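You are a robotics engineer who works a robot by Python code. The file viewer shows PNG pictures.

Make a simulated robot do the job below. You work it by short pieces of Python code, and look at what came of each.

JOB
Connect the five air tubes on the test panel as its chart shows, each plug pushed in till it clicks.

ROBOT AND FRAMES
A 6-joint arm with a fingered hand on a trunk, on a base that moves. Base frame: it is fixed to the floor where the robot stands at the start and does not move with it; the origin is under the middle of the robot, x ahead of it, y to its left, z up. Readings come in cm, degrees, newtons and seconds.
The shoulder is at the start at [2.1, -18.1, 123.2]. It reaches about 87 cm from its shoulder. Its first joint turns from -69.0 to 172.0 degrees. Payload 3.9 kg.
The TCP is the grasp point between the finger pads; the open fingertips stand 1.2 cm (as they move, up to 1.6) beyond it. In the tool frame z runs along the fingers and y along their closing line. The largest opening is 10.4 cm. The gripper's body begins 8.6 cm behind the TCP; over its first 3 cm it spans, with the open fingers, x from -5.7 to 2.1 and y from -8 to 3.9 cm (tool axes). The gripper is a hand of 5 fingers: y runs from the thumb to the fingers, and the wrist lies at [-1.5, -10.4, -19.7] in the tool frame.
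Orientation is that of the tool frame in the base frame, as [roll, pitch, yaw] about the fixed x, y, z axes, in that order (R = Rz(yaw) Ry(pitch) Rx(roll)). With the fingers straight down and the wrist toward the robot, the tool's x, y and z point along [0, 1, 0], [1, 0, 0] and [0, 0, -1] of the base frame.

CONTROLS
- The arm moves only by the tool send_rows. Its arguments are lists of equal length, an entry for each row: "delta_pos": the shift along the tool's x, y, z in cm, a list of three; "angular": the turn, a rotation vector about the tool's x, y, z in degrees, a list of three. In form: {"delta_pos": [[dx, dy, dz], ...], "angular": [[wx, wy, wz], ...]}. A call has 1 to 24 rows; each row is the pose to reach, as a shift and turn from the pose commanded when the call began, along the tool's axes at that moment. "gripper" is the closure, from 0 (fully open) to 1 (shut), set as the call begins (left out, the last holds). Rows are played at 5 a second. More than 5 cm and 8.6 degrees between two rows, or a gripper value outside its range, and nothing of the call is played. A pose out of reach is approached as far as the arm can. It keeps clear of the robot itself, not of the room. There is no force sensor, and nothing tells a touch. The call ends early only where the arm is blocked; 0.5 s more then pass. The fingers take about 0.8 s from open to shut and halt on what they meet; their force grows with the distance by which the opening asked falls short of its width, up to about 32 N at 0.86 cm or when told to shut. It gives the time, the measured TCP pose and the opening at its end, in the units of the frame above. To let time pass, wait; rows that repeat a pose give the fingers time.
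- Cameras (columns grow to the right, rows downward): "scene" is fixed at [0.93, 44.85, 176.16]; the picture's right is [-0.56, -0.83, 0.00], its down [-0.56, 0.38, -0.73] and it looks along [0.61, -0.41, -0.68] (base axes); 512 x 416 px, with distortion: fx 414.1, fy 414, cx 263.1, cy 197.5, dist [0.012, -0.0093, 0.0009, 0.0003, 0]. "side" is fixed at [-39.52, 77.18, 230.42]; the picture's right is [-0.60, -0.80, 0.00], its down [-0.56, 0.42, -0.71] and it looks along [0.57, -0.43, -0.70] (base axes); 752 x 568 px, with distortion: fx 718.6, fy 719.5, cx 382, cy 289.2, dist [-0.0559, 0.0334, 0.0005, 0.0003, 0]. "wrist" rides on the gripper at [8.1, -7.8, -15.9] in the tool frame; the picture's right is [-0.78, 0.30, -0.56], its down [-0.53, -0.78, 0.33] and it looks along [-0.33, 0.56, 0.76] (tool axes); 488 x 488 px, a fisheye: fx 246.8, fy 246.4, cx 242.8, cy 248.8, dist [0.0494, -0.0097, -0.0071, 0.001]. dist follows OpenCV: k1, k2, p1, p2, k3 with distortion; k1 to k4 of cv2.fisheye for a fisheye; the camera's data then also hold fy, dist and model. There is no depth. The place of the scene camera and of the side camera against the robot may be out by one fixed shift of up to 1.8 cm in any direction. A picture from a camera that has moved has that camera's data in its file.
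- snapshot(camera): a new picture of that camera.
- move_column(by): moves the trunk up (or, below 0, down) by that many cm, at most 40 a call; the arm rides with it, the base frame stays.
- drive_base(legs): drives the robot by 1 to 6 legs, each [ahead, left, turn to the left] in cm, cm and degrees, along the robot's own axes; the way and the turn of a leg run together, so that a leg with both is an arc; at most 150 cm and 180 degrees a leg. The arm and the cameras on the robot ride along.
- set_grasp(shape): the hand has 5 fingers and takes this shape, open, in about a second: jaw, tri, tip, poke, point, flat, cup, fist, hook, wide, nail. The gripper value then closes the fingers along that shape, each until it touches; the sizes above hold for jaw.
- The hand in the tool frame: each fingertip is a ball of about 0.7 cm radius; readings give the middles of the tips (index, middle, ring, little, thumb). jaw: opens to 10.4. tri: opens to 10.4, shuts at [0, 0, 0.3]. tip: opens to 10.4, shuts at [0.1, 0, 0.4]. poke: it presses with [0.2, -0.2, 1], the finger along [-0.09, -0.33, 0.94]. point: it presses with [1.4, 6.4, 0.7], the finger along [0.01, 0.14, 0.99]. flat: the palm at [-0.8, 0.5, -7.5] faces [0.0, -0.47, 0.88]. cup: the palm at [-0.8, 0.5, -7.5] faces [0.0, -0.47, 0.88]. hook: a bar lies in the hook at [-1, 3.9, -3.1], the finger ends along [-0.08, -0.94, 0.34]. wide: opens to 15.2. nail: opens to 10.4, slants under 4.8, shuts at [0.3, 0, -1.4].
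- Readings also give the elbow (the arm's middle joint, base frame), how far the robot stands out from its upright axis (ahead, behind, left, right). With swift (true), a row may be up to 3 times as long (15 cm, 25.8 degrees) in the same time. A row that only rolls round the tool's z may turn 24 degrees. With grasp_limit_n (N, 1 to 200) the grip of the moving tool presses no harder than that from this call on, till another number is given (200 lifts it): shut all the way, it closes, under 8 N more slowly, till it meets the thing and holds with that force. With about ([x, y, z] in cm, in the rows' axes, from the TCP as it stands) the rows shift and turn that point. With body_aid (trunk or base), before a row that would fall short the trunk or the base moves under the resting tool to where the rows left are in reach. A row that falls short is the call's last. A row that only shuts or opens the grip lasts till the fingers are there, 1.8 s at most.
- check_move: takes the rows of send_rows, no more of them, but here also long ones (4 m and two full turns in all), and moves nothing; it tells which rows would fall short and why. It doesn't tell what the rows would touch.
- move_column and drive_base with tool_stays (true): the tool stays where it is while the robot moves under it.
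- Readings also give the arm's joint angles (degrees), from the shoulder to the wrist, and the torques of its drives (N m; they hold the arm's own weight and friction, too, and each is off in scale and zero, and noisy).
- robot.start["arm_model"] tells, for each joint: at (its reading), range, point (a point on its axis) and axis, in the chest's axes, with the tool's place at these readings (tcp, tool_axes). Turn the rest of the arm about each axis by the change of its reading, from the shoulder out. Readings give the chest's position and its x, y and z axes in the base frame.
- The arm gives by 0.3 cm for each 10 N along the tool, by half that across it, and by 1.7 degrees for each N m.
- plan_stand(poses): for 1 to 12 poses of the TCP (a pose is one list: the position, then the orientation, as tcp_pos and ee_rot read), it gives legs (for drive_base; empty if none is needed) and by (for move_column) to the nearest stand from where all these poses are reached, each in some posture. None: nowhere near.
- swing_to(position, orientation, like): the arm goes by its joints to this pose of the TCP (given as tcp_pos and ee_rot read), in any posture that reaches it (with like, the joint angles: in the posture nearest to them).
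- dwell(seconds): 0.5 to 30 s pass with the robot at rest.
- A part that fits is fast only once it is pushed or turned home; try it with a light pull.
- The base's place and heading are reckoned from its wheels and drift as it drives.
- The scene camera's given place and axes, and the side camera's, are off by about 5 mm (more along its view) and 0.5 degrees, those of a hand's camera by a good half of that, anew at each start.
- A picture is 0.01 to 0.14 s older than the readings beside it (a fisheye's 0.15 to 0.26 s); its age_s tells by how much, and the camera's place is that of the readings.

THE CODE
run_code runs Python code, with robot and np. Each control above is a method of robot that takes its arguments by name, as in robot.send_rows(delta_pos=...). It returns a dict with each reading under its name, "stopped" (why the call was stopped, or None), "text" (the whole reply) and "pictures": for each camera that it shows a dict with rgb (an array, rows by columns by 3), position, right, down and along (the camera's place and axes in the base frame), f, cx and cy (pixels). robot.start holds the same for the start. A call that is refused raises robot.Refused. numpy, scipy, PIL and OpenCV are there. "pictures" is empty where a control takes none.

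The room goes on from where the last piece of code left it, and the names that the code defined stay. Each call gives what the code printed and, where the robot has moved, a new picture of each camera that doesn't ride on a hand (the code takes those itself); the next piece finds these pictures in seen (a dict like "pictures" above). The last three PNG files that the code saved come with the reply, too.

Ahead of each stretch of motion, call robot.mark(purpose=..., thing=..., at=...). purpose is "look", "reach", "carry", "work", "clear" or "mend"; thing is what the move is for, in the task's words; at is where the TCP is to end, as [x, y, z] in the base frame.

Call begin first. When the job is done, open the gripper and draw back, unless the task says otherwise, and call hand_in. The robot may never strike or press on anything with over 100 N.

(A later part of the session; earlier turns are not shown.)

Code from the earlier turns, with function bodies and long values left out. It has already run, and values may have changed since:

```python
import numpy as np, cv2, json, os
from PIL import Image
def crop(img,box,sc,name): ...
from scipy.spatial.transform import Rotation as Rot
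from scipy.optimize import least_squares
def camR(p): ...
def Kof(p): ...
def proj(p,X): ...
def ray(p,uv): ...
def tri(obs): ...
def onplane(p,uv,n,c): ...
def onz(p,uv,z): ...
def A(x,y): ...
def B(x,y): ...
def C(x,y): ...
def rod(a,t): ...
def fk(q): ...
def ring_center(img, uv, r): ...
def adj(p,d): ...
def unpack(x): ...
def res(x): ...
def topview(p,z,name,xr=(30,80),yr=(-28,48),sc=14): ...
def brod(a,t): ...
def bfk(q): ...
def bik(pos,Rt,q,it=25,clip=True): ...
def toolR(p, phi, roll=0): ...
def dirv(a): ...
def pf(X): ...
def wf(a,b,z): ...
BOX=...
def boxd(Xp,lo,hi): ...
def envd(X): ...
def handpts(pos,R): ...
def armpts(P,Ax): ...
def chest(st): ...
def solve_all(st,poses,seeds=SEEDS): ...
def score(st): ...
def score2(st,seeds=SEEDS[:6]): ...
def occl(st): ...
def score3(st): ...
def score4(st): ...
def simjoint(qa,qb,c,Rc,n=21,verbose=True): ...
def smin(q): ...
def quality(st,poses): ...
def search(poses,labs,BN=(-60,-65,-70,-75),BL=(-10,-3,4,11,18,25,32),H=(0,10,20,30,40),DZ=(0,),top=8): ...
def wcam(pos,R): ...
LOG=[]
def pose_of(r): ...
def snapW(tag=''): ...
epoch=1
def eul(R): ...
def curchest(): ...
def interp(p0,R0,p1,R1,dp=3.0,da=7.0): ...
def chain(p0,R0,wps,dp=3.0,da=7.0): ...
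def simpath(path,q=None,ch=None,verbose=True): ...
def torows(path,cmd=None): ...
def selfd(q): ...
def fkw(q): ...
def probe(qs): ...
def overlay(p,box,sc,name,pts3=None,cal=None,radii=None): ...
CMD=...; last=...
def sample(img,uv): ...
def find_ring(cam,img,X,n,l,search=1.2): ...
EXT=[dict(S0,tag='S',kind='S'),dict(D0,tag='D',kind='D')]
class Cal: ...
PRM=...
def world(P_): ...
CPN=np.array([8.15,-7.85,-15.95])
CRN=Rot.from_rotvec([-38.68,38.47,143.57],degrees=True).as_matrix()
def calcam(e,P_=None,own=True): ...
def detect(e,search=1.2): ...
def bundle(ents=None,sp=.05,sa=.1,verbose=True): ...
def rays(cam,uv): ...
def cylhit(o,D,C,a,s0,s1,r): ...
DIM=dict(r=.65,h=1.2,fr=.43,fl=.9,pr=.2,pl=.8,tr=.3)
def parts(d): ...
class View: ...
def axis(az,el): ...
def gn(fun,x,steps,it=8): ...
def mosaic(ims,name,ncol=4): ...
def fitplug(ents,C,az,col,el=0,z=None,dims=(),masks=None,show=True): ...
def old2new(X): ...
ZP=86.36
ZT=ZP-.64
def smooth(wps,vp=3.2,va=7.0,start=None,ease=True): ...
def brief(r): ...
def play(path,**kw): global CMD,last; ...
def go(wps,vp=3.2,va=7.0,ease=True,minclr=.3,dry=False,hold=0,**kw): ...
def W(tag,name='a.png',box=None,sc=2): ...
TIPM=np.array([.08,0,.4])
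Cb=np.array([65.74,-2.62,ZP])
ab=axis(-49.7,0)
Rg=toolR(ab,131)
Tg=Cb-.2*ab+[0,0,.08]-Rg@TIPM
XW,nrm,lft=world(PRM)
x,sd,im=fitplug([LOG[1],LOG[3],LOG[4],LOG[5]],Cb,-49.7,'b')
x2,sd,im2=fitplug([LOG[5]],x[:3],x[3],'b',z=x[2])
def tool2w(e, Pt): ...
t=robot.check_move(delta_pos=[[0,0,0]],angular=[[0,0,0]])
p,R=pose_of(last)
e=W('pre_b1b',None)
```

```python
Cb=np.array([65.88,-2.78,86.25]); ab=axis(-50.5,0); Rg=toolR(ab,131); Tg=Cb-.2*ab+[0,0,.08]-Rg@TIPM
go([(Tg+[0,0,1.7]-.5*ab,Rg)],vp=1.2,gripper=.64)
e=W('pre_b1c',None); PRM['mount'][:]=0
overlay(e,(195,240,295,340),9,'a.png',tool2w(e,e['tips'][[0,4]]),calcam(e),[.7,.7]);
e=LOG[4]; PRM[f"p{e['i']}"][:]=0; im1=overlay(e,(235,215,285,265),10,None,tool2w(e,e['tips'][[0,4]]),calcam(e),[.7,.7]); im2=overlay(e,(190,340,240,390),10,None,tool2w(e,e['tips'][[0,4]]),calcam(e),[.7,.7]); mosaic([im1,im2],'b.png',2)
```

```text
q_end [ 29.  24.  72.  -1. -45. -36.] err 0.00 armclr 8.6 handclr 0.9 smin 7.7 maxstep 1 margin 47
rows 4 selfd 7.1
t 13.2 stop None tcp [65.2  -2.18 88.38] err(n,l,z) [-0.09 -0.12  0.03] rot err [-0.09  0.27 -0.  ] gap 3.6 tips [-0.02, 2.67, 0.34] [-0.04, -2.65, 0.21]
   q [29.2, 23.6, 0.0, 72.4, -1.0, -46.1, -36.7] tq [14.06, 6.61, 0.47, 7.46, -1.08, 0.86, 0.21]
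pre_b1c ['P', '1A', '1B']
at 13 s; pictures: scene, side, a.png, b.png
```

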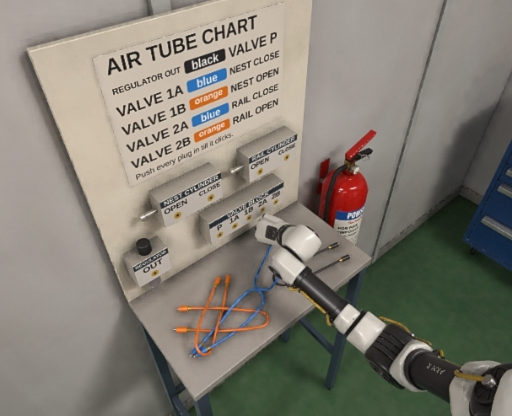

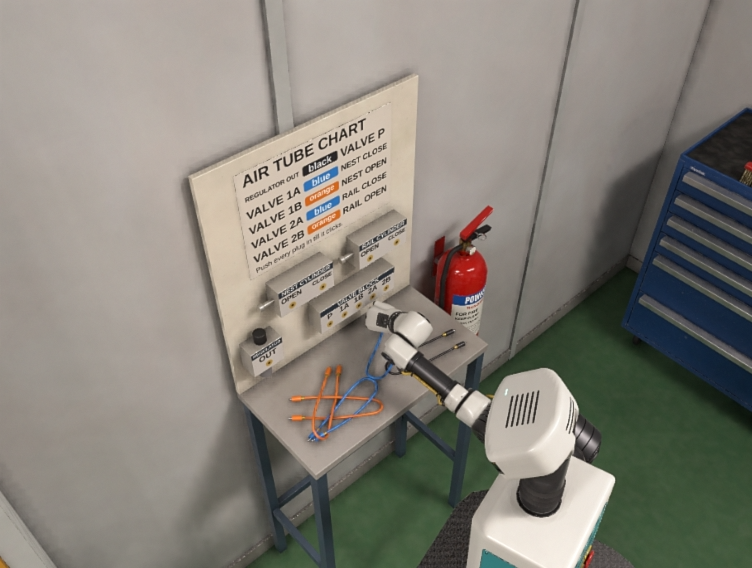

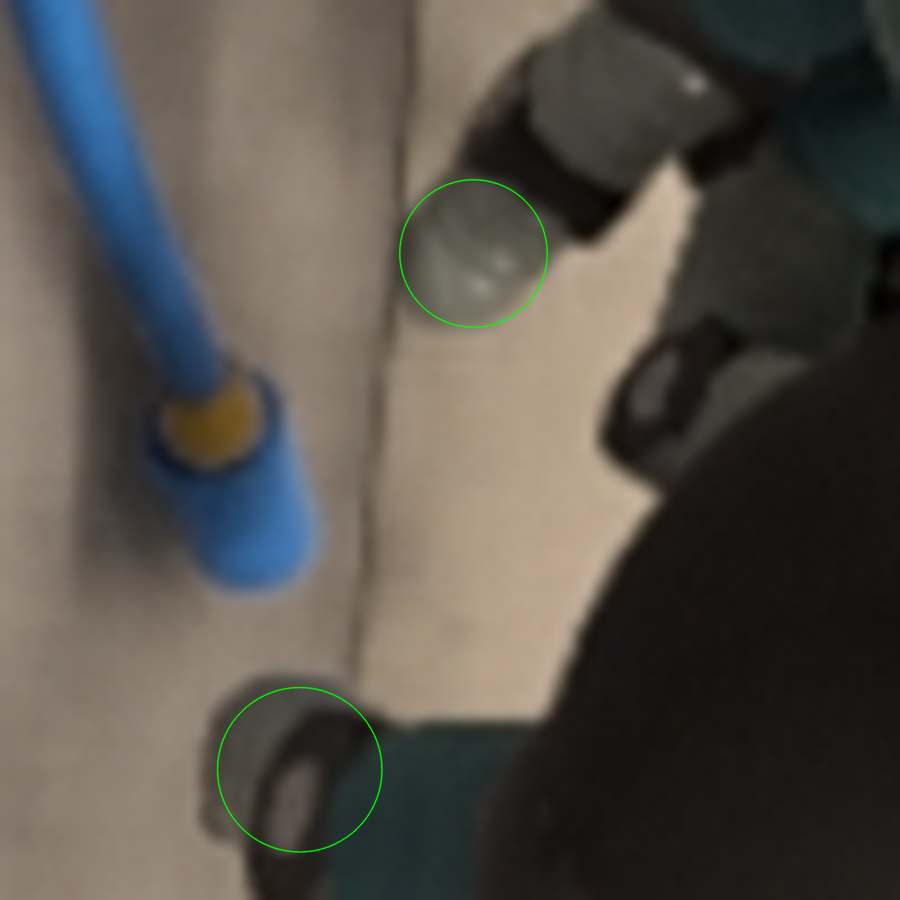

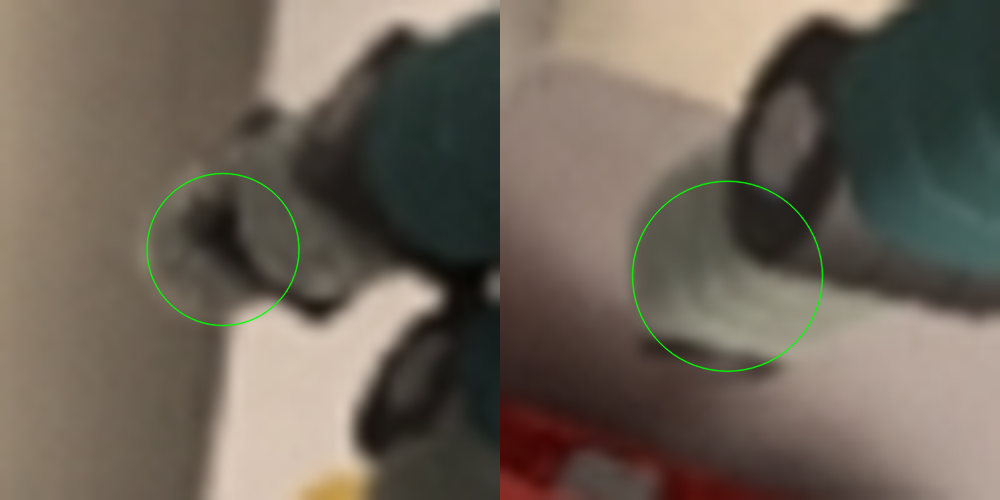

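```python
MPRI=np.array([-.08,0,0,0,0,0.]); MSD=np.array([.04,.04,.15,.1,.1,.3])
def bundle(ents=None,sp=.2,sa=.25,verbose=True):
    ents=[e for e in (ents or LOG) if e.get('rings')]
    keys=['pan','sp','lay','mount','S','D']+sorted({f"e{e['epoch']}" for e in ents if e['epoch']!=epoch})+[f"p{e['i']}" for e in ents]
    for k in keys:
        if k not in PRM: PRM[k]=np.zeros(3 if k[0]=='e' else 6)
    sz=[len(PRM[k]) for k in keys]; ix=np.r_[0,np.cumsum(sz)]
    def un(x): return {k:x[ix[i]:ix[i+1]] for i,k in enumerate(keys)}
    def rs(x,det=False):
        P_=un(x); X,n,l=world(P_); r=[]; D_=[]
        for e in EXT+ents:
            ks=list(e['rings']); d=proj(calcam(e,P_),[X[k] for k in ks])-np.array([e['rings'][k][0] for k in ks]); r.append(d.ravel()/.1); D_.append(d)
        if det: return D_
        r+=[(P_['mount']-MPRI)/MSD,P_['pan'][4:]/.15,P_['S']/np.r_[[1.2]*3,[.4]*3],P_['D']/np.r_[[1.2]*3,[.4]*3],(P_['S'][:3]-P_['D'][:3])/.6]
        for k in keys[6:]: r.append(P_[k]/([1,1,1] if k[0]=='e' else np.r_[[sp]*3,[sa]*3]))
        return np.concatenate(r)
    f=least_squares(rs,np.concatenate([PRM[k] for k in keys]),loss='soft_l1',f_scale=2); PRM.update(un(f.x))
    sd=un(np.sqrt(np.diag(np.linalg.inv(f.jac.T@f.jac))))
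    if verbose:
        print('cost',round(f.cost,1),'n',len(f.fun)-len(f.x))
        for k in keys: print(k,PRM[k],('+-',sd[k]) if k in('pan','mount','sp') or k==keys[-1] else '')
        print([round(float(np.sqrt((d**2).mean())),2) for d in rs(f.x,True)])
    return f
LOG[6]['rings']={}
USE='cam'; bundle(); USE='tcp'; bundle(); XW,nrm,lft=world(PRM)
def handpose(e):
    cam=calcam(e); m=PRM['mount']; Rc_=camR(cam)@Rot.from_rotvec(m[3:],degrees=True).as_matrix().T; R=Rc_@CRN.T
    return cam['position']-Rc_@m[:3]-R@CPN,R
e=LOG[-1]; hp_,hR=handpose(e); print(hp_,CMD[0],Rot.from_matrix(hR@CMD[1].T).as_rotvec(degrees=True))
x,sd,im=fitplug([LOG[1],LOG[3],LOG[4],LOG[5],LOG[7]],Cb,-50.5,'b'); print(x,sd); mosaic(im,'b.png',3)
```

```text
cost 18.2 n 106
pan [65.84 14.9  97.34  5.91  0.02 -0.01] ('+-', array([0.2 , 0.12, 0.12, 0.15, 0.11, 0.11]))
sp [4.78] ('+-', array([0.02]))
lay [-22.56  13.96 -13.58  13.95   1.37  13.96  10.33  13.96  18.82   0.02] 
mount [-0.09 -0.   -0.04 -0.    0.04 -0.05] ('+-', array([0.04, 0.04, 0.14, 0.09, 0.09, 0.16]))
S [-0.74  0.57  1.35  0.27  0.22  0.03] 
D [-0.15  0.04  0.2   0.05  0.52  0.17] 
e0 [0.1  0.28 0.05] 
p0 [-0.    0.02  0.05  0.07 -0.05 -0.01] 
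p1 [ 0.   -0.    0.04  0.08 -0.04  0.  ] 
p2 [-0.03  0.14  0.1  -0.4  -0.19 -0.06] 
p3 [ 0.18 -0.34 -0.16  0.12  0.04  0.09] 
p4 [-0.06  0.01 -0.08 -0.43 -0.07 -0.09] 
p5 [-0.09  0.03 -0.01  0.12  0.01 -0.03] 
p7 [0.03 0.06 0.   0.07 0.01 0.02] ('+-', array([0.11, 0.12, 0.12, 0.13, 0.24, 0.21]))
[0.05, 0.06, 0.02, 0.02, 0.02, 0.03, 0.03, 0.03, 0.01]
cost 17.0 n 106
pan [65.91 14.84 97.29  5.91  0.02  0.  ] ('+-', array([0.19, 0.12, 0.12, 0.15, 0.11, 0.11]))
sp [4.79] ('+-', array([0.02]))
lay [-22.58  13.97 -13.59  13.97   1.37  13.98  10.34  13.98  18.84   0.02] 
mount [-0.09  0.   -0.01  0.    0.04 -0.03] ('+-', array([0.04, 0.04, 0.14, 0.09, 0.09, 0.16]))
S [-0.72  0.58  1.41  0.26  0.24  0.02] 
D [-0.15  0.09  0.33  0.04  0.54  0.16] 
e0 [-0.09  0.16  0.06] 
p0 [-0.02  0.01  0.05  0.05 -0.04  0.05] 
p1 [ 0.01 -0.    0.01  0.04 -0.01 -0.05] 
p2 [-0.07  0.12  0.06 -0.2  -0.2  -0.06] 
p3 [ 0.22 -0.22 -0.15  0.03  0.04  0.09] 
p4 [-0.05 -0.02 -0.09 -0.48 -0.08 -0.11] 
p5 [-0.01 -0.03  0.01  0.12  0.   -0.08] 
p7 [-0.03  0.1   0.06  0.16 -0.02  0.08] ('+-', array([0.11, 0.12, 0.12, 0.13, 0.24, 0.21]))
[0.05, 0.06, 0.02, 0.02, 0.02, 0.03, 0.04, 0.03, 0.01]
[65.18 -2.04 88.42] [65.28 -2.05 88.35] [0.07 0.25 0.07]
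[ 66.05  -2.79  86.43 -50.87   1.46] [0.   0.   0.   0.05 0.05]
at 13 s; pictures: b.png
```

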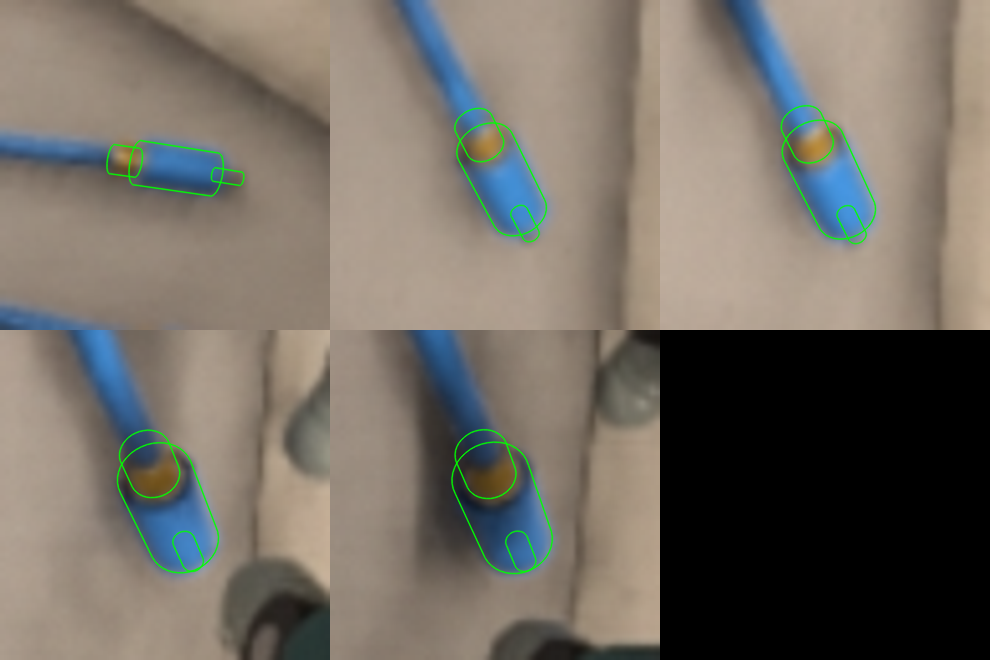

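```python
Cb=np.array([66.1,-2.85,86.43]); ab=axis(-50.8,0); Rg=toolR(ab,131); TIPM=np.array([.03,0,.38]); Tg=Cb-.2*ab+[0,0,.06]-Rg@TIPM+(CMD[0]-hp_)
robot.mark(purpose='reach',thing='plug of the first blue air tube',at=Tg.tolist())
go([(Tg,Rg)],vp=1.0)
play([CMD],gripper=1.0,grasp_limit_n=7)
e=W('grasp_b1','a.png',(195,240,295,340),9); print(last['fingertips'])
```

```text
q_end [ 30.  23.  67.  -2. -41. -36.] err 0.00 armclr 7.3 handclr 0.6 smin 7.1 maxstep 2 margin 46
rows 4 selfd 7.1
t 14.6 stop None tcp [65.96 -2.33 87.03] err(n,l,z) [0.08 0.16 0.33] rot err [-0.11 -0.18 -0.12] gap 3.65 tips [-0.01, 2.56, 0.39] [-0.09, -2.72, 0.35]
   q [30.4, 23.0, 0.0, 67.5, -2.3, -42.0, -36.1] tq [12.35, 6.63, 0.77, 5.81, -0.6, 0.27, 0.23]
t 15.3 stop None tcp [66.01 -2.35 87.04] err(n,l,z) [0.13 0.13 0.34] rot err [-0.11 -0.18  0.08] gap 2.33 tips [-0.15, 2.1, 0.33] [-0.14, -2.02, 0.31]
   q [30.4, 23.0, 0.0, 67.5, -2.2, -42.0, -36.1] tq [12.47, 6.99, 0.62, 5.71, -0.65, 0.15, 0.25]
grasp_b1 ['P', '1A', '1B']
[[-0.15, 2.1, 0.33], [-0.92, -0.37, -4.65], [-2.53, -0.71, -5.53], [-3.64, -0.77, -6.03], [-0.14, -2.02, 0.31]]
at 15 s; pictures: scene, side, a.png
```

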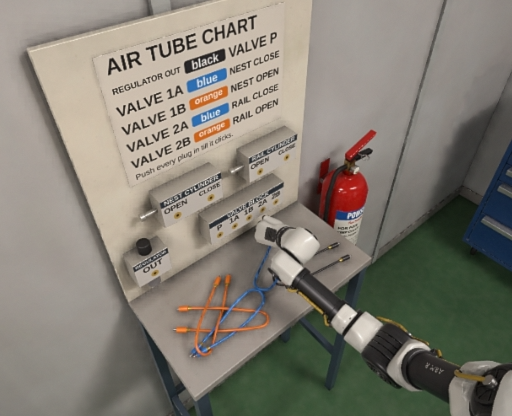

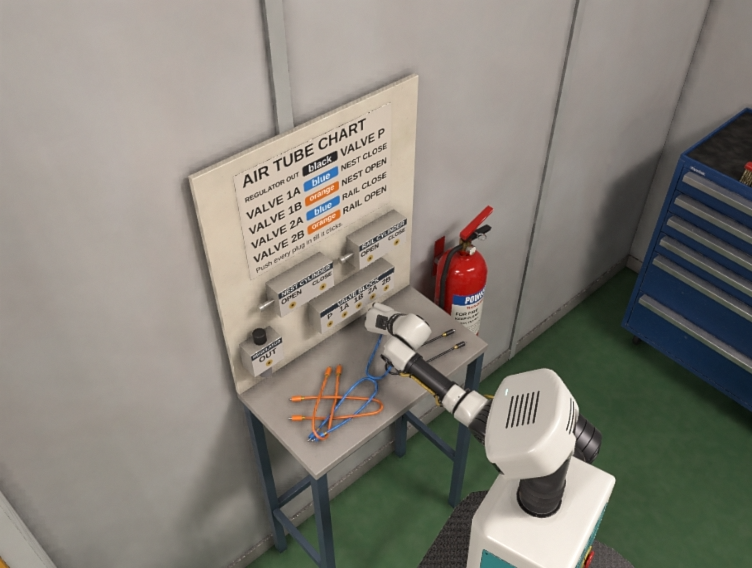

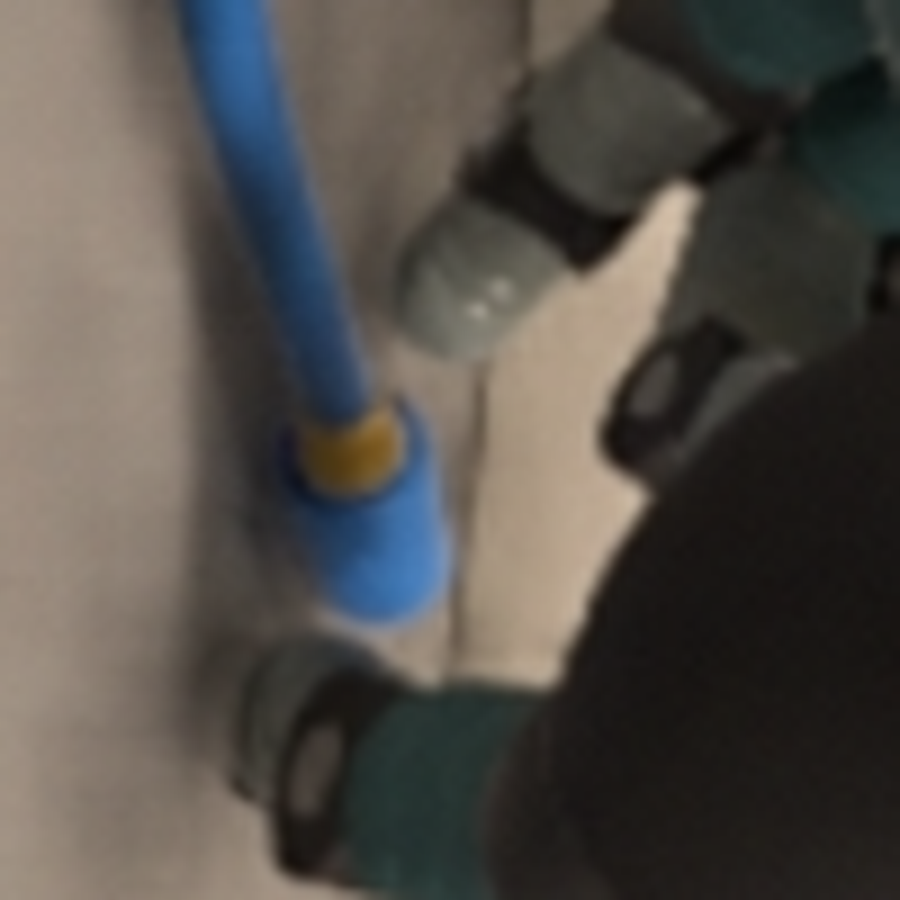

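```python
P1=(CMD[0]+[0,0,.25],CMD[1])
play([P1]*5,gripper=1.0,grasp_limit_n=12)
e=W('grasp_b1b','a.png',(195,240,295,340),9); print(last['fingertips'])
```

```text
t 16.8 stop None tcp [65.97 -2.58 86.93] err(n,l,z) [ 0.06 -0.09 -0.02] rot err [-0.04 -0.11 -0.12] gap 0.82 tips [0.15, 1.02, 0.32] [0.0, -1.18, 0.3]
   q [30.3, 23.2, 0.0, 68.0, -2.1, -42.4, -36.1] tq [12.8, 6.91, 0.87, 5.94, -0.71, 0.17, 0.21]
grasp_b1b ['P', '1A', '1B']
[[0.15, 1.02, 0.32], [-0.88, -0.29, -5.4], [-2.55, -0.67, -6.18], [-3.57, -0.73, -6.71], [0.0, -1.18, 0.3]]
at 17 s; pictures: scene, side, a.png
```

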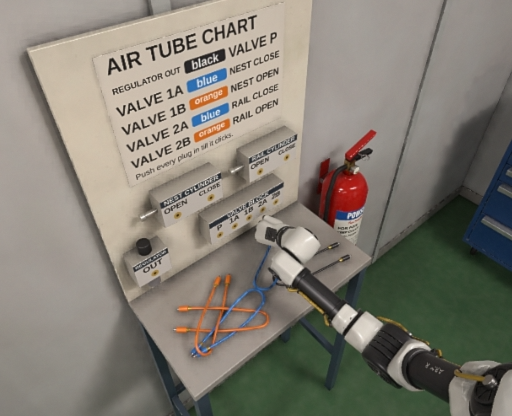

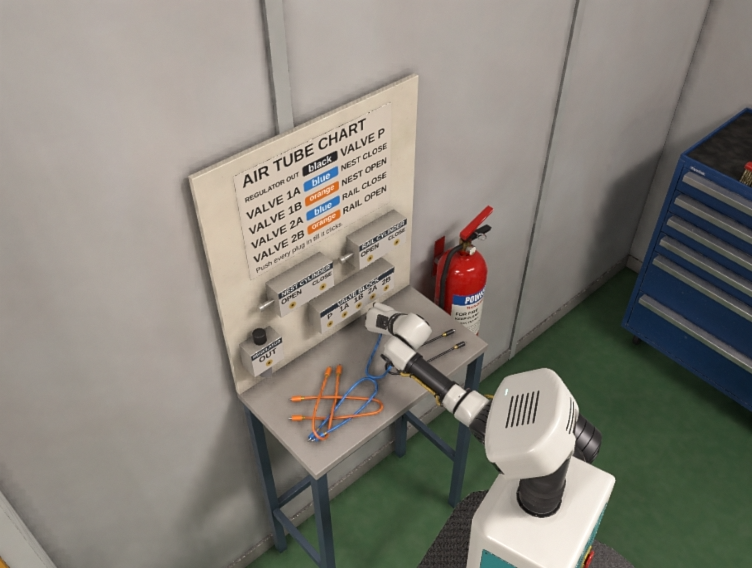

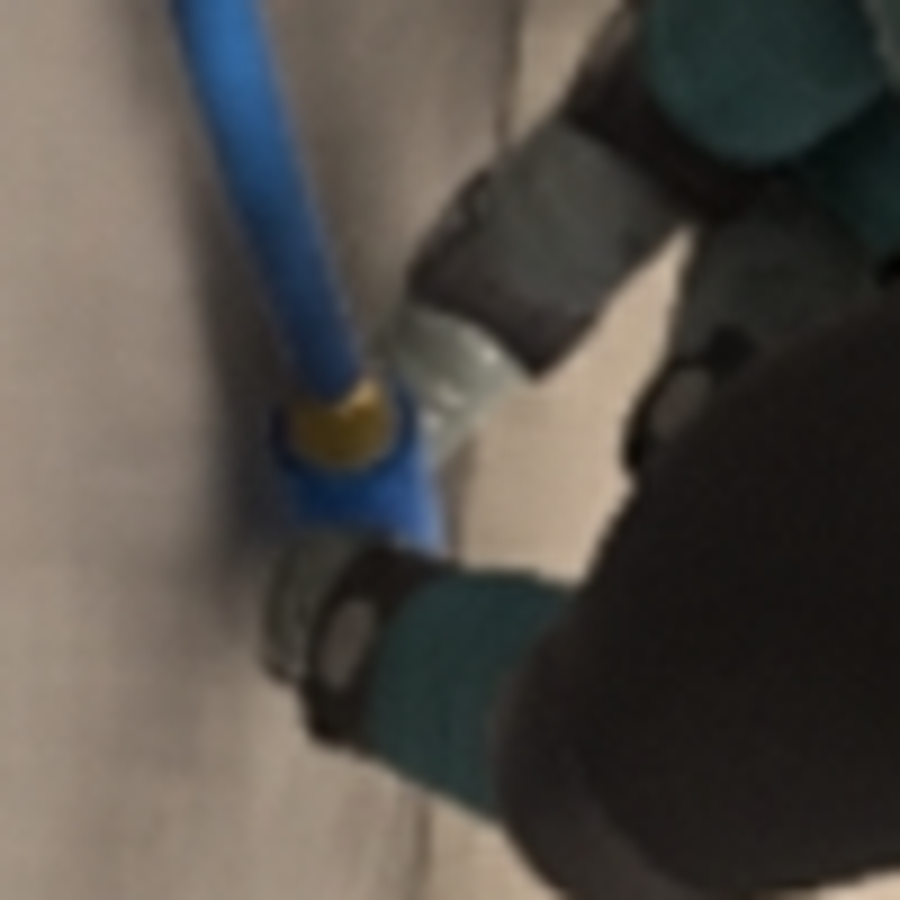

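```python
robot.mark(purpose='carry',thing='blue air tube plug to VALVE 2A',at=(XW['2A']-2*nrm).tolist())
go([(CMD[0]+[0,0,3]-2.5*nrm,CMD[1])],vp=1.2,gripper=1.0,grasp_limit_n=25,hold=1)
e=W('lift_b1','a.png',(195,240,295,340),9); print(last['fingertips'])
```

```text
q_end [ 26.  26.  79.   1. -49. -35.] err 0.00 armclr 7.7 handclr 0.6 smin 7.2 maxstep 3 margin 46
rows 7 selfd 6.9
t 18.6 stop None tcp [63.33 -2.89 89.96] err(n,l,z) [-0.1  -0.13  0.01] rot err [-0.04  0.05 -0.08] gap 0.68 tips [0.15, 1.02, 0.32] [0.12, -1.25, 0.28]
   q [25.4, 25.8, 0.0, 80.1, 0.0, -50.2, -34.7] tq [13.29, 7.43, 1.05, 7.59, -1.13, 0.74, 0.2]
lift_b1 ['P', '1A', '1B', 'RO']
[[0.15, 1.02, 0.32], [-0.8, -0.19, -5.88], [-2.47, -0.35, -6.65], [-3.71, -0.48, -7.07], [0.12, -1.25, 0.28]]
at 19 s; pictures: scene, side, a.png
```

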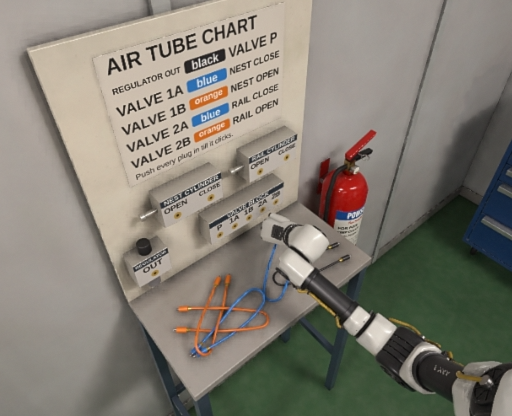

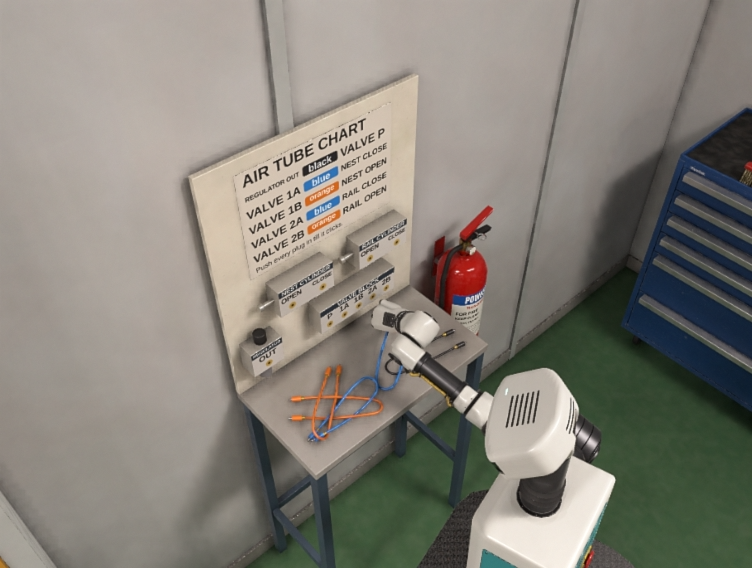

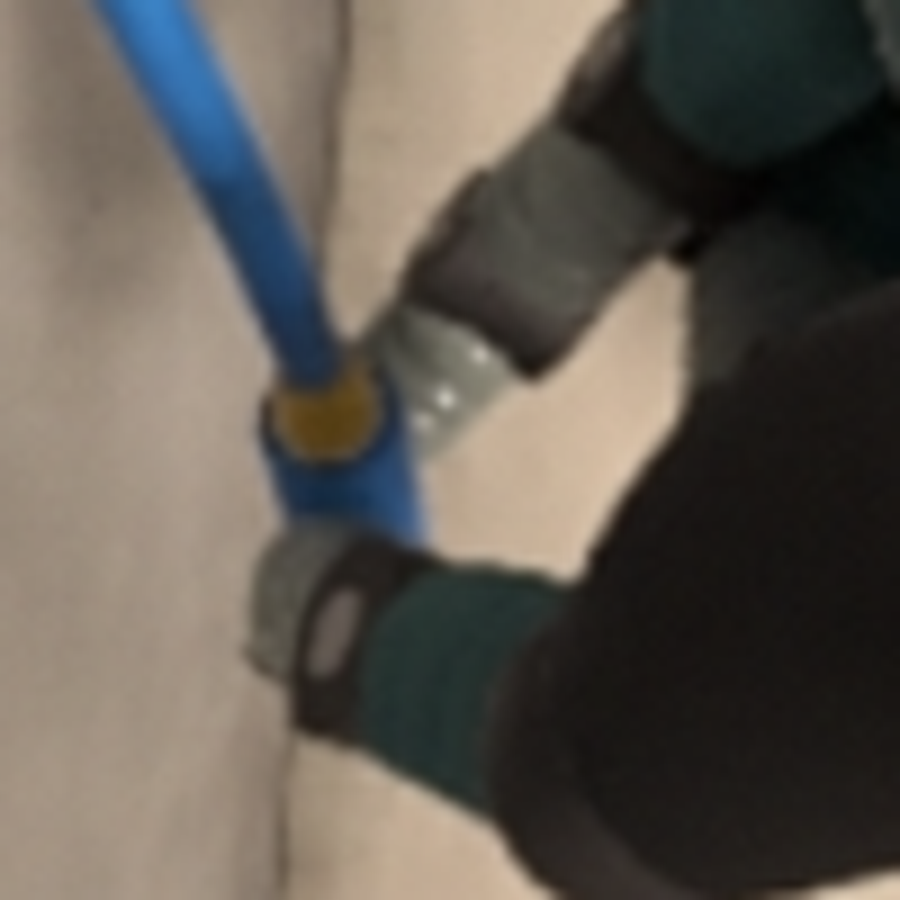

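```python
def tcp_for(Cplug,R,Ct): return Cplug-R@Ct
Ct=np.array([-.05,-.1,.55])   # plug centre in the tool frame, first guess
Ri=toolR(nrm,131,0); Tp=tcp_for(XW['2A']-4.6*nrm,Ri,Ct)
Rm=toolR(dirv(-25),131,0)
go([(Tp-1.5*nrm+[0,-1,-3],Rm),(Tp,Ri)],hold=1)
e=W('pre_2A','a.png'); 
im=[overlay(e,(195,240,295,340),5,None)]
for k in ('scene','side'):
    cam=calcam(EXT[0 if k=='scene' else 1]); u,v=proj(cam,Tp)[0].astype(int); im.append(overlay(seen[k] if False else robot.snapshot(camera=k)['pictures'][k],(u-25,v-25,u+25,v+25),10,None))
mosaic(im,'b.png',3)
```

```text
q_end [  31.   50.   78.   83.  -65. -104.] err 0.00 armclr 10.1 handclr 3.0 smin 6.4 maxstep 11 margin 49
rows 12 selfd 7.0
t 21.1 stop None tcp [62.4   0.06 97.58] err(n,l,z) [ 0.03 -0.06 -0.03] rot err [-0.05 -0.11 -0.08] gap 0.59 tips [0.23, 0.95, 0.36] [0.12, -1.25, 0.28]
   q [30.4, 50.2, 0.0, 80.2, 82.7, -64.7, -102.5] tq [13.02, 12.45, 0.9, 5.38, 0.0, 0.53, 0.15]
pre_2A ['P', '2B', 'NC', 'NO', 'OUT']
at 21 s; pictures: scene, side, a.png, b.png
```

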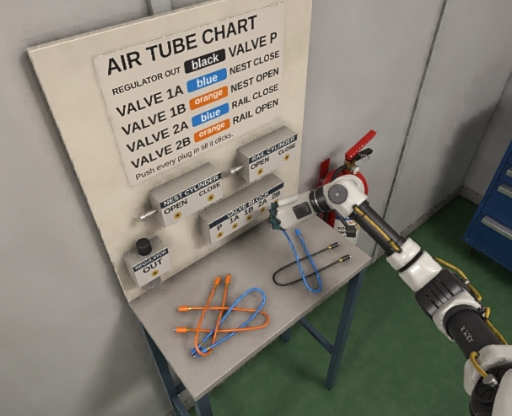

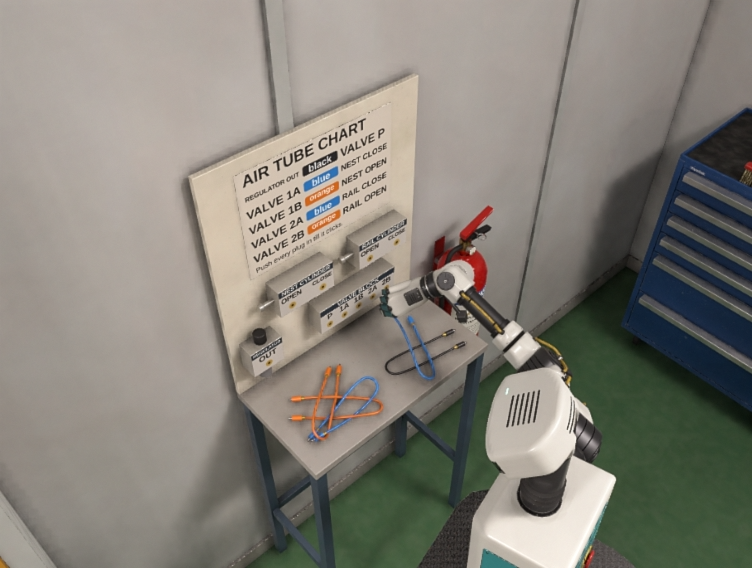

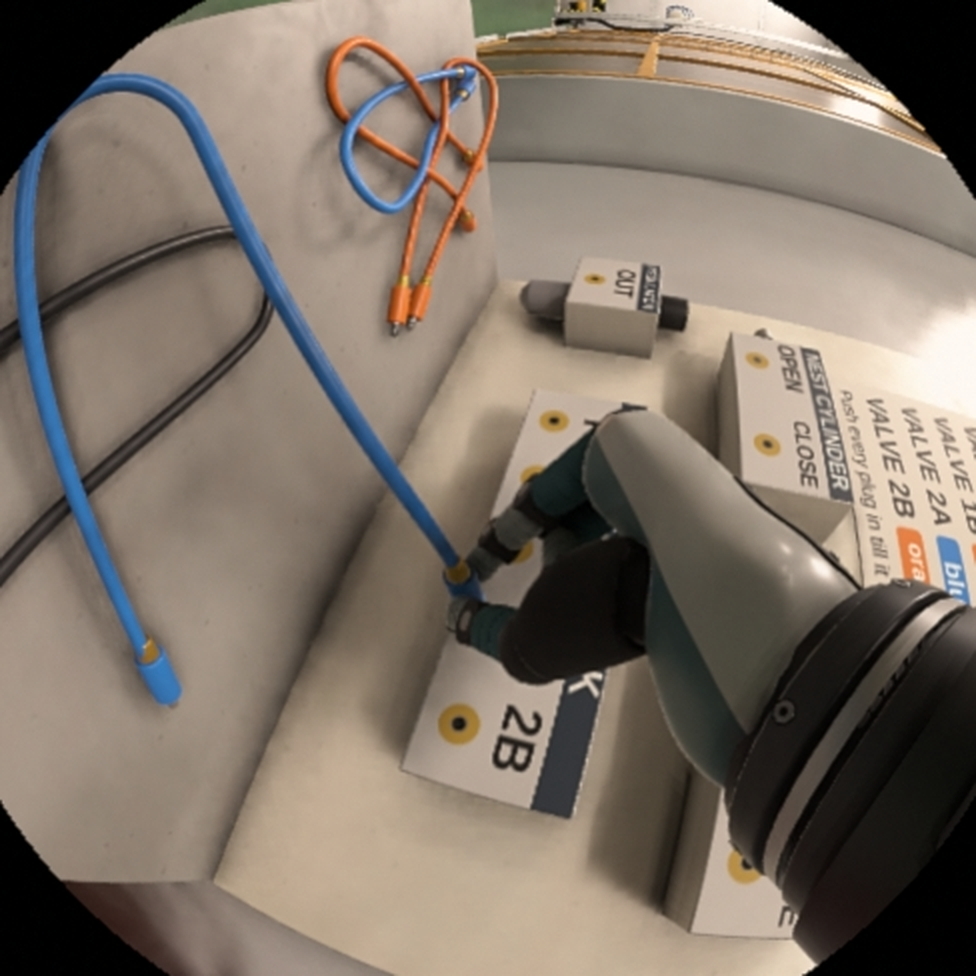

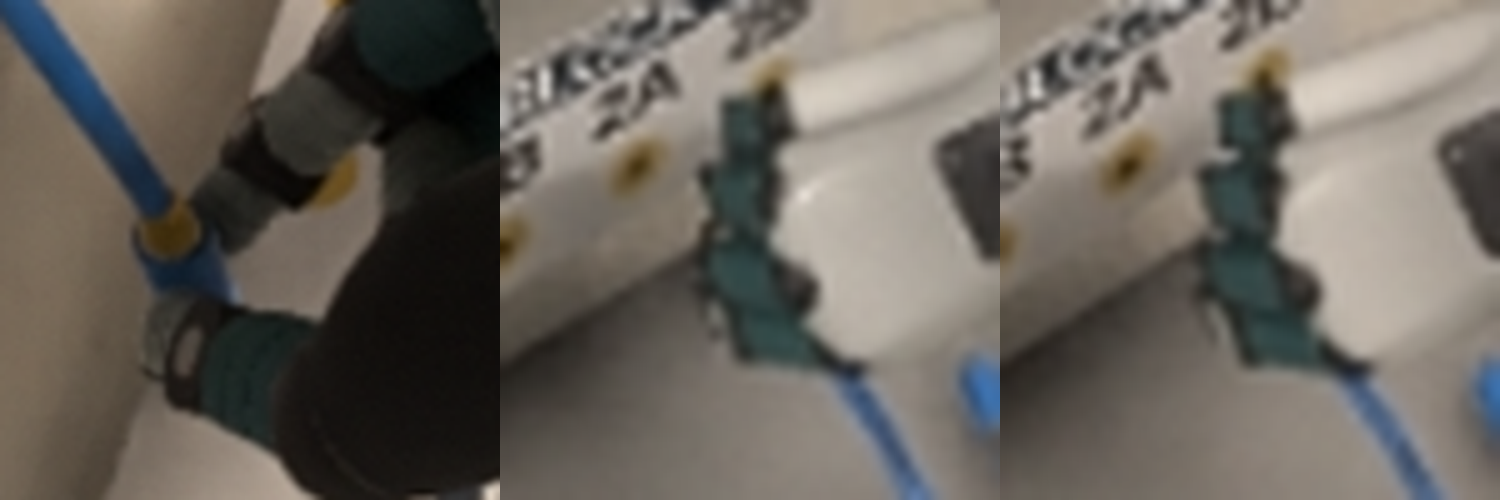

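```python
def cylhit(o,D,C,a,s0,s1,r,r1=None):
    k=0 if r1 is None else (r1-r)/(s1-s0); oc=o-C; oa=oc@a; Da=D@a; op=oc-oa*a; Dp=D-Da[:,None]*a; ro=r+k*(oa-s0)
    A_=np.maximum(1-Da*Da*(1+k*k),1e-9); B_=D@op-k*Da*ro; disc=B_**2-A_*(op@op-ro*ro); sq=np.sqrt(np.maximum(disc,0))
    t0=(-B_-sq)/A_; t1=(-B_+sq)/A_; Da=np.where(np.abs(Da)<1e-9,1e-9,Da); u0=(s0-oa)/Da; u1=(s1-oa)/Da; ua=np.minimum(u0,u1); ub=np.maximum(u0,u1)
    t=np.maximum(t0,ua); hit=(disc>0)&(t<np.minimum(t1,ub))&(t>0); cap=ua>t0
    nn=np.where(cap[:,None],-np.sign(Da)[:,None]*a,(op+t[:,None]*Dp)/r)
    return np.where(hit,t,np.inf),nn,cap
DIM.update(fr=.48,fr2=.36,fl=.8,tr=.28)
def parts(d): return [(-d['h'],d['h'],d['r']),(-d['h']-d['fl'],-d['h'],d['fr2'],d['fr']),(d['h'],d['h']+d['pl'],d['pr']),(-d['h']-d['fl']-2.5,-d['h']-d['fl'],d['tr'])]
def _show(s_,C,a,d,size=330):
    u0,v0,u1,v1=s_.box; m=4; cu,cv_=(u0+u1)//2,(v0+v1)//2; hw=max(u1-u0,v1-v0)//2+m; box=(cu-hw,cv_-hw,cu+hw,cv_+hw); sc=size/(2*hw)
    im=np.array(Image.fromarray(s_.img).crop(box).resize((size,size),Image.BICUBIC))
    e1=np.cross(a,[.1,.2,1]); e1/=np.linalg.norm(e1); e2=np.cross(a,e1); t=np.linspace(0,2*np.pi,40)[:,None]; ci=np.cos(t)*e1+np.sin(t)*e2
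    for p in parts(d)[:3]:
        uv=(proj(s_.cam,np.vstack([C+p[0]*a+p[2]*ci,C+p[1]*a+p[-1]*ci]))+.5-box[:2])*sc-.5
        cv2.polylines(im,[cv2.convexHull((uv*8).astype(np.int32))],True,(0,255,0),1,cv2.LINE_AA,3)
    return im
View.show=_show
bundle(verbose=False); XW,nrm,lft=world(PRM); print(PRM['pan'],PRM['sp'],PRM[f"p{LOG[-1]['i']}"],[(e['i'],e['tag']) for e in LOG])
ims=[]
x,sd,im=fitplug([LOG[1],LOG[3],LOG[4]],[52.8,-14.3,86.45],-95,'k',dims=('r','h','fr','fr2','fl','tr','pl')); print(x); ims+=im
x,sd,im=fitplug([LOG[5],LOG[7],LOG[3]],[59.9,-7.15,86.45],-62,'b',z=86.45,dims=('r','h','fr','fr2','fl','tr')); print(x); ims+=im
mosaic(ims,'a.png',3)
```

```text
[65.94 14.85 97.33  5.99 -0.04  0.  ] [4.79] [-0.02  0.02 -0.16  0.31 -0.05 -0.74] [(0, 'start'), (1, 'start2'), (2, 'afterdrive'), (3, 'swing'), (4, 'swing2'), (5, 'pre_b1'), (6, 'pre_b1b'), (7, 'pre_b1c'), (8, 'grasp_b1'), (9, 'grasp_b1b'), (10, 'lift_b1'), (11, 'pre_2A')]
[ 52.9  -14.26  86.62 -94.47  -1.33   0.57   1.21   0.42   0.26   0.82   0.23   0.54]
[ 59.93  -7.17  86.51 -63.36   0.67   0.62   1.14   0.44   0.26   0.76   0.29]
at 21 s; pictures: a.png
```

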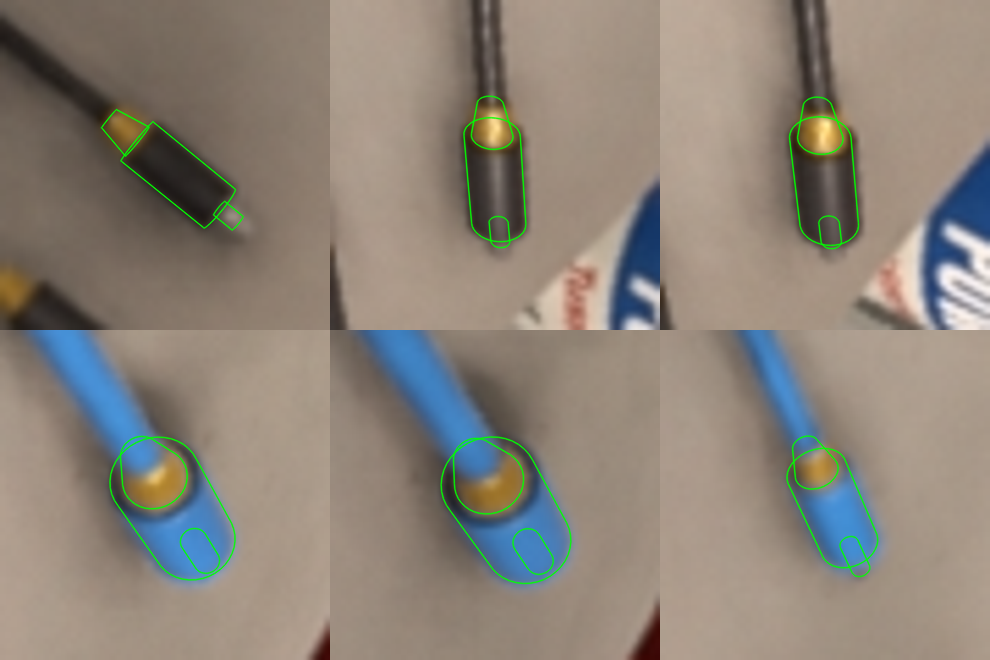

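```python
DIM.update(r=.6,h=1.19,fr=.44,fr2=.28,fl=.8,tr=.26,pl=.85)
last=robot.dwell(seconds=.5); brief(last)
e=W('pre_2Ab',None); print({k:(e['rings'][k][0]-LOG[11]['rings'][k][0],e['rings'][k][1:]) for k in e['rings'] if k in LOG[11]['rings']})
LOG[11]['rings']={}; bundle(); XW,nrm,lft=world(PRM)
def toolcam(e):
    m=PRM['mount']; R=CRN@Rot.from_rotvec(m[3:],degrees=True).as_matrix()
    return dict(e,position=CPN+CRN@m[:3],right=R[:,0],down=R[:,1],along=R[:,2])
ref=proj(toolcam(LOG[10]),LOG[10]['tips'][4])[0]
THP=np.array([(222.8,316),(222.5,305.6),(224.6,299.2),(229,297.3),(235,298.4),(242.8,300.6),(250.6,302.8),(262,303),(262,340),(222,340)])-.45-ref
def thumbmask(e,grow=1.3):
    m=np.zeros((488*4,488*4),np.uint8); P_=THP+proj(toolcam(e),e['tips'][4])[0]; cv2.fillPoly(m,[((P_+.5)*4).astype(np.int32)],1)
    k=int(grow*4); m=cv2.dilate(m,cv2.getStructuringElement(cv2.MORPH_ELLIPSE,(2*k+1,2*k+1))); return m[2::4,2::4]>0
def taxis(phi,yaw): f,y=np.radians([phi,yaw]); return np.array([np.cos(f)*np.cos(y),np.sin(y),np.sin(f)*np.cos(y)])
def inhand(e,col,x0,s0=.2,ext=(),yaw_sd=4,mask=True,s_sd=.2,size=440):
    # plug centre and axis in the tool frame; s0: how far the centre lies ahead of the pinch
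    tm=(e['tips'][0]+e['tips'][4])/2; x=np.array(x0,float); hp_,hR=handpose(e); mk=thumbmask(e) if mask else None
    for rep in range(2):
        v=View(toolcam(e),e['rgb'],x[:3],taxis(*x[3:5]),col,mask=mk,pad=4 if rep==0 else 3)
        ev=[View(calcam(q),q['rgb'],hp_+hR@x[:3],hR@taxis(*x[3:5]),col,mask=q.get('mask'),wt=1) for q in ext]
        def fun(x):
            a=taxis(*x[3:5]); s_=(x[:3]-tm)@a; g=x[:3]-s_*a
            return np.concatenate([v.res(x[:3],a,DIM)]+[u.res(hp_+hR@x[:3],hR@a,DIM) for u in ev]+[np.tile([(g[1]-tm[1]-.03)/.08,(s_-s0)/s_sd,x[4]/yaw_sd],16)])
        x,sd,rms=gn(fun,x,[.03,.03,.03,1.2,1.2],it=7)
    a=taxis(*x[3:5]); s_=(x[:3]-tm)@a
    print(e['tag'],'C',x[:3],'phi %.1f yaw %.1f'%tuple(x[3:5]),'s %.2f'%s_,'off',x[:3]-s_*a-tm,'tip',x[:3]+(DIM['h']+DIM['pl'])*a,'rms %.2f'%rms)
    return x,[v.show(x[:3],a,DIM,size)]+[u.show(hp_+hR@x[:3],hR@a,DIM,size) for u in ev]
ims=[]
for i in (9,10,11,12):
    x,im=inhand(LOG[i],'b',[0,-.1,.6,131 if i<11 else 138,0]); ims+=im
mosaic(ims,'a.png',2)
```

```text
t 21.8 stop None tcp [62.38  0.07 97.62] err(n,l,z) [ 0.02 -0.05  0.01] rot err [ 0.01 -0.1  -0.21] gap 0.59 tips [0.23, 0.95, 0.36] [0.12, -1.25, 0.28]
   q [30.4, 50.2, 0.0, 80.3, 82.6, -64.7, -102.3] tq [12.93, 12.59, 0.95, 5.33, -0.18, 0.56, 0.17]
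pre_2Ab ['P', '2B', 'NC', 'NO', 'OUT']
{'P': (array([-0.42,  2.25]), (np.float64(0.9546211527516578), 48)), '2B': (array([-0.86,  1.38]), (np.float64(0.9429171559828843), 48)), 'NC': (array([-0.73,  2.19]), (np.float64(0.9671919633884891), 48)), 'NO': (array([-0.88,  2.53]), (np.float64(0.9896050948715343), 44)), 'OUT': (array([-0.42,  3.04]), (np.float64(0.9658026192821005), 48))}
cost 20.3 n 136
pan [65.87 14.85 97.35  5.89 -0.   -0.02] ('+-', array([0.15, 0.1 , 0.1 , 0.13, 0.1 , 0.1 ]))
sp [4.79] ('+-', array([0.02]))
lay [-22.57  13.97 -13.57  13.97   1.37  13.97  10.34  13.97  18.83   0.01] 
mount [-0.09  0.   -0.06  0.    0.08  0.03] ('+-', array([0.04, 0.04, 0.12, 0.09, 0.09, 0.13]))
S [-0.72  0.66  1.39  0.22  0.23 -0.01] 
D [-0.13  0.2   0.25  0.    0.52  0.14] 
e0 [-0.11  0.19  0.07] 
p0 [-0.02  0.01  0.05  0.01 -0.04  0.05] 
p1 [ 0.01 -0.    0.01  0.01 -0.01 -0.05] 
p2 [-0.04  0.16  0.06 -0.25 -0.17 -0.03] 
p3 [ 0.25 -0.19 -0.13 -0.05  0.03  0.07] 
p4 [-0.03 -0.   -0.07 -0.57 -0.09 -0.12] 
p5 [ 0.01 -0.02  0.04  0.06 -0.01 -0.09] 
p7 [-0.    0.11  0.09  0.1  -0.03  0.06] 
p8 [-0.08 -0.09 -0.07  0.08  0.03 -0.07] 
p9 [-0.12  0.04  0.11  0.06 -0.07  0.05] 
p10 [ 0.04  0.07 -0.02  0.04  0.07  0.  ] 
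p12 [ 0.03 -0.11 -0.12  0.23  0.03  0.11] ('+-', array([0.1 , 0.13, 0.08, 0.11, 0.14, 0.12]))
[0.05, 0.06, 0.02, 0.02, 0.02, 0.03, 0.04, 0.03, 0.01, 0.02, 0.01, 0.02, 0.03]
grasp_b1b C [0.21 0.02 0.53] phi 133.7 yaw -1.5 s 0.06 off [0.18 0.1  0.17] tip [-1.2  -0.04  2.  ] rms 0.79
lift_b1 C [0.46 0.02 0.45] phi 132.7 yaw 1.3 s -0.11 off [0.25 0.14 0.23] tip [-0.92  0.07  1.94] rms 0.92
pre_2A C [ 0.4  -0.05  0.52] phi 140.5 yaw -0.1 s -0.04 off [0.19 0.1  0.23] tip [-1.18 -0.06  1.82] rms 0.74
pre_2Ab C [ 0.4  -0.08  0.56] phi 139.5 yaw -0.5 s -0.02 off [0.21 0.07 0.25] tip [-1.15 -0.1   1.89] rms 0.86
at 22 s; pictures: scene, side, a.png
```

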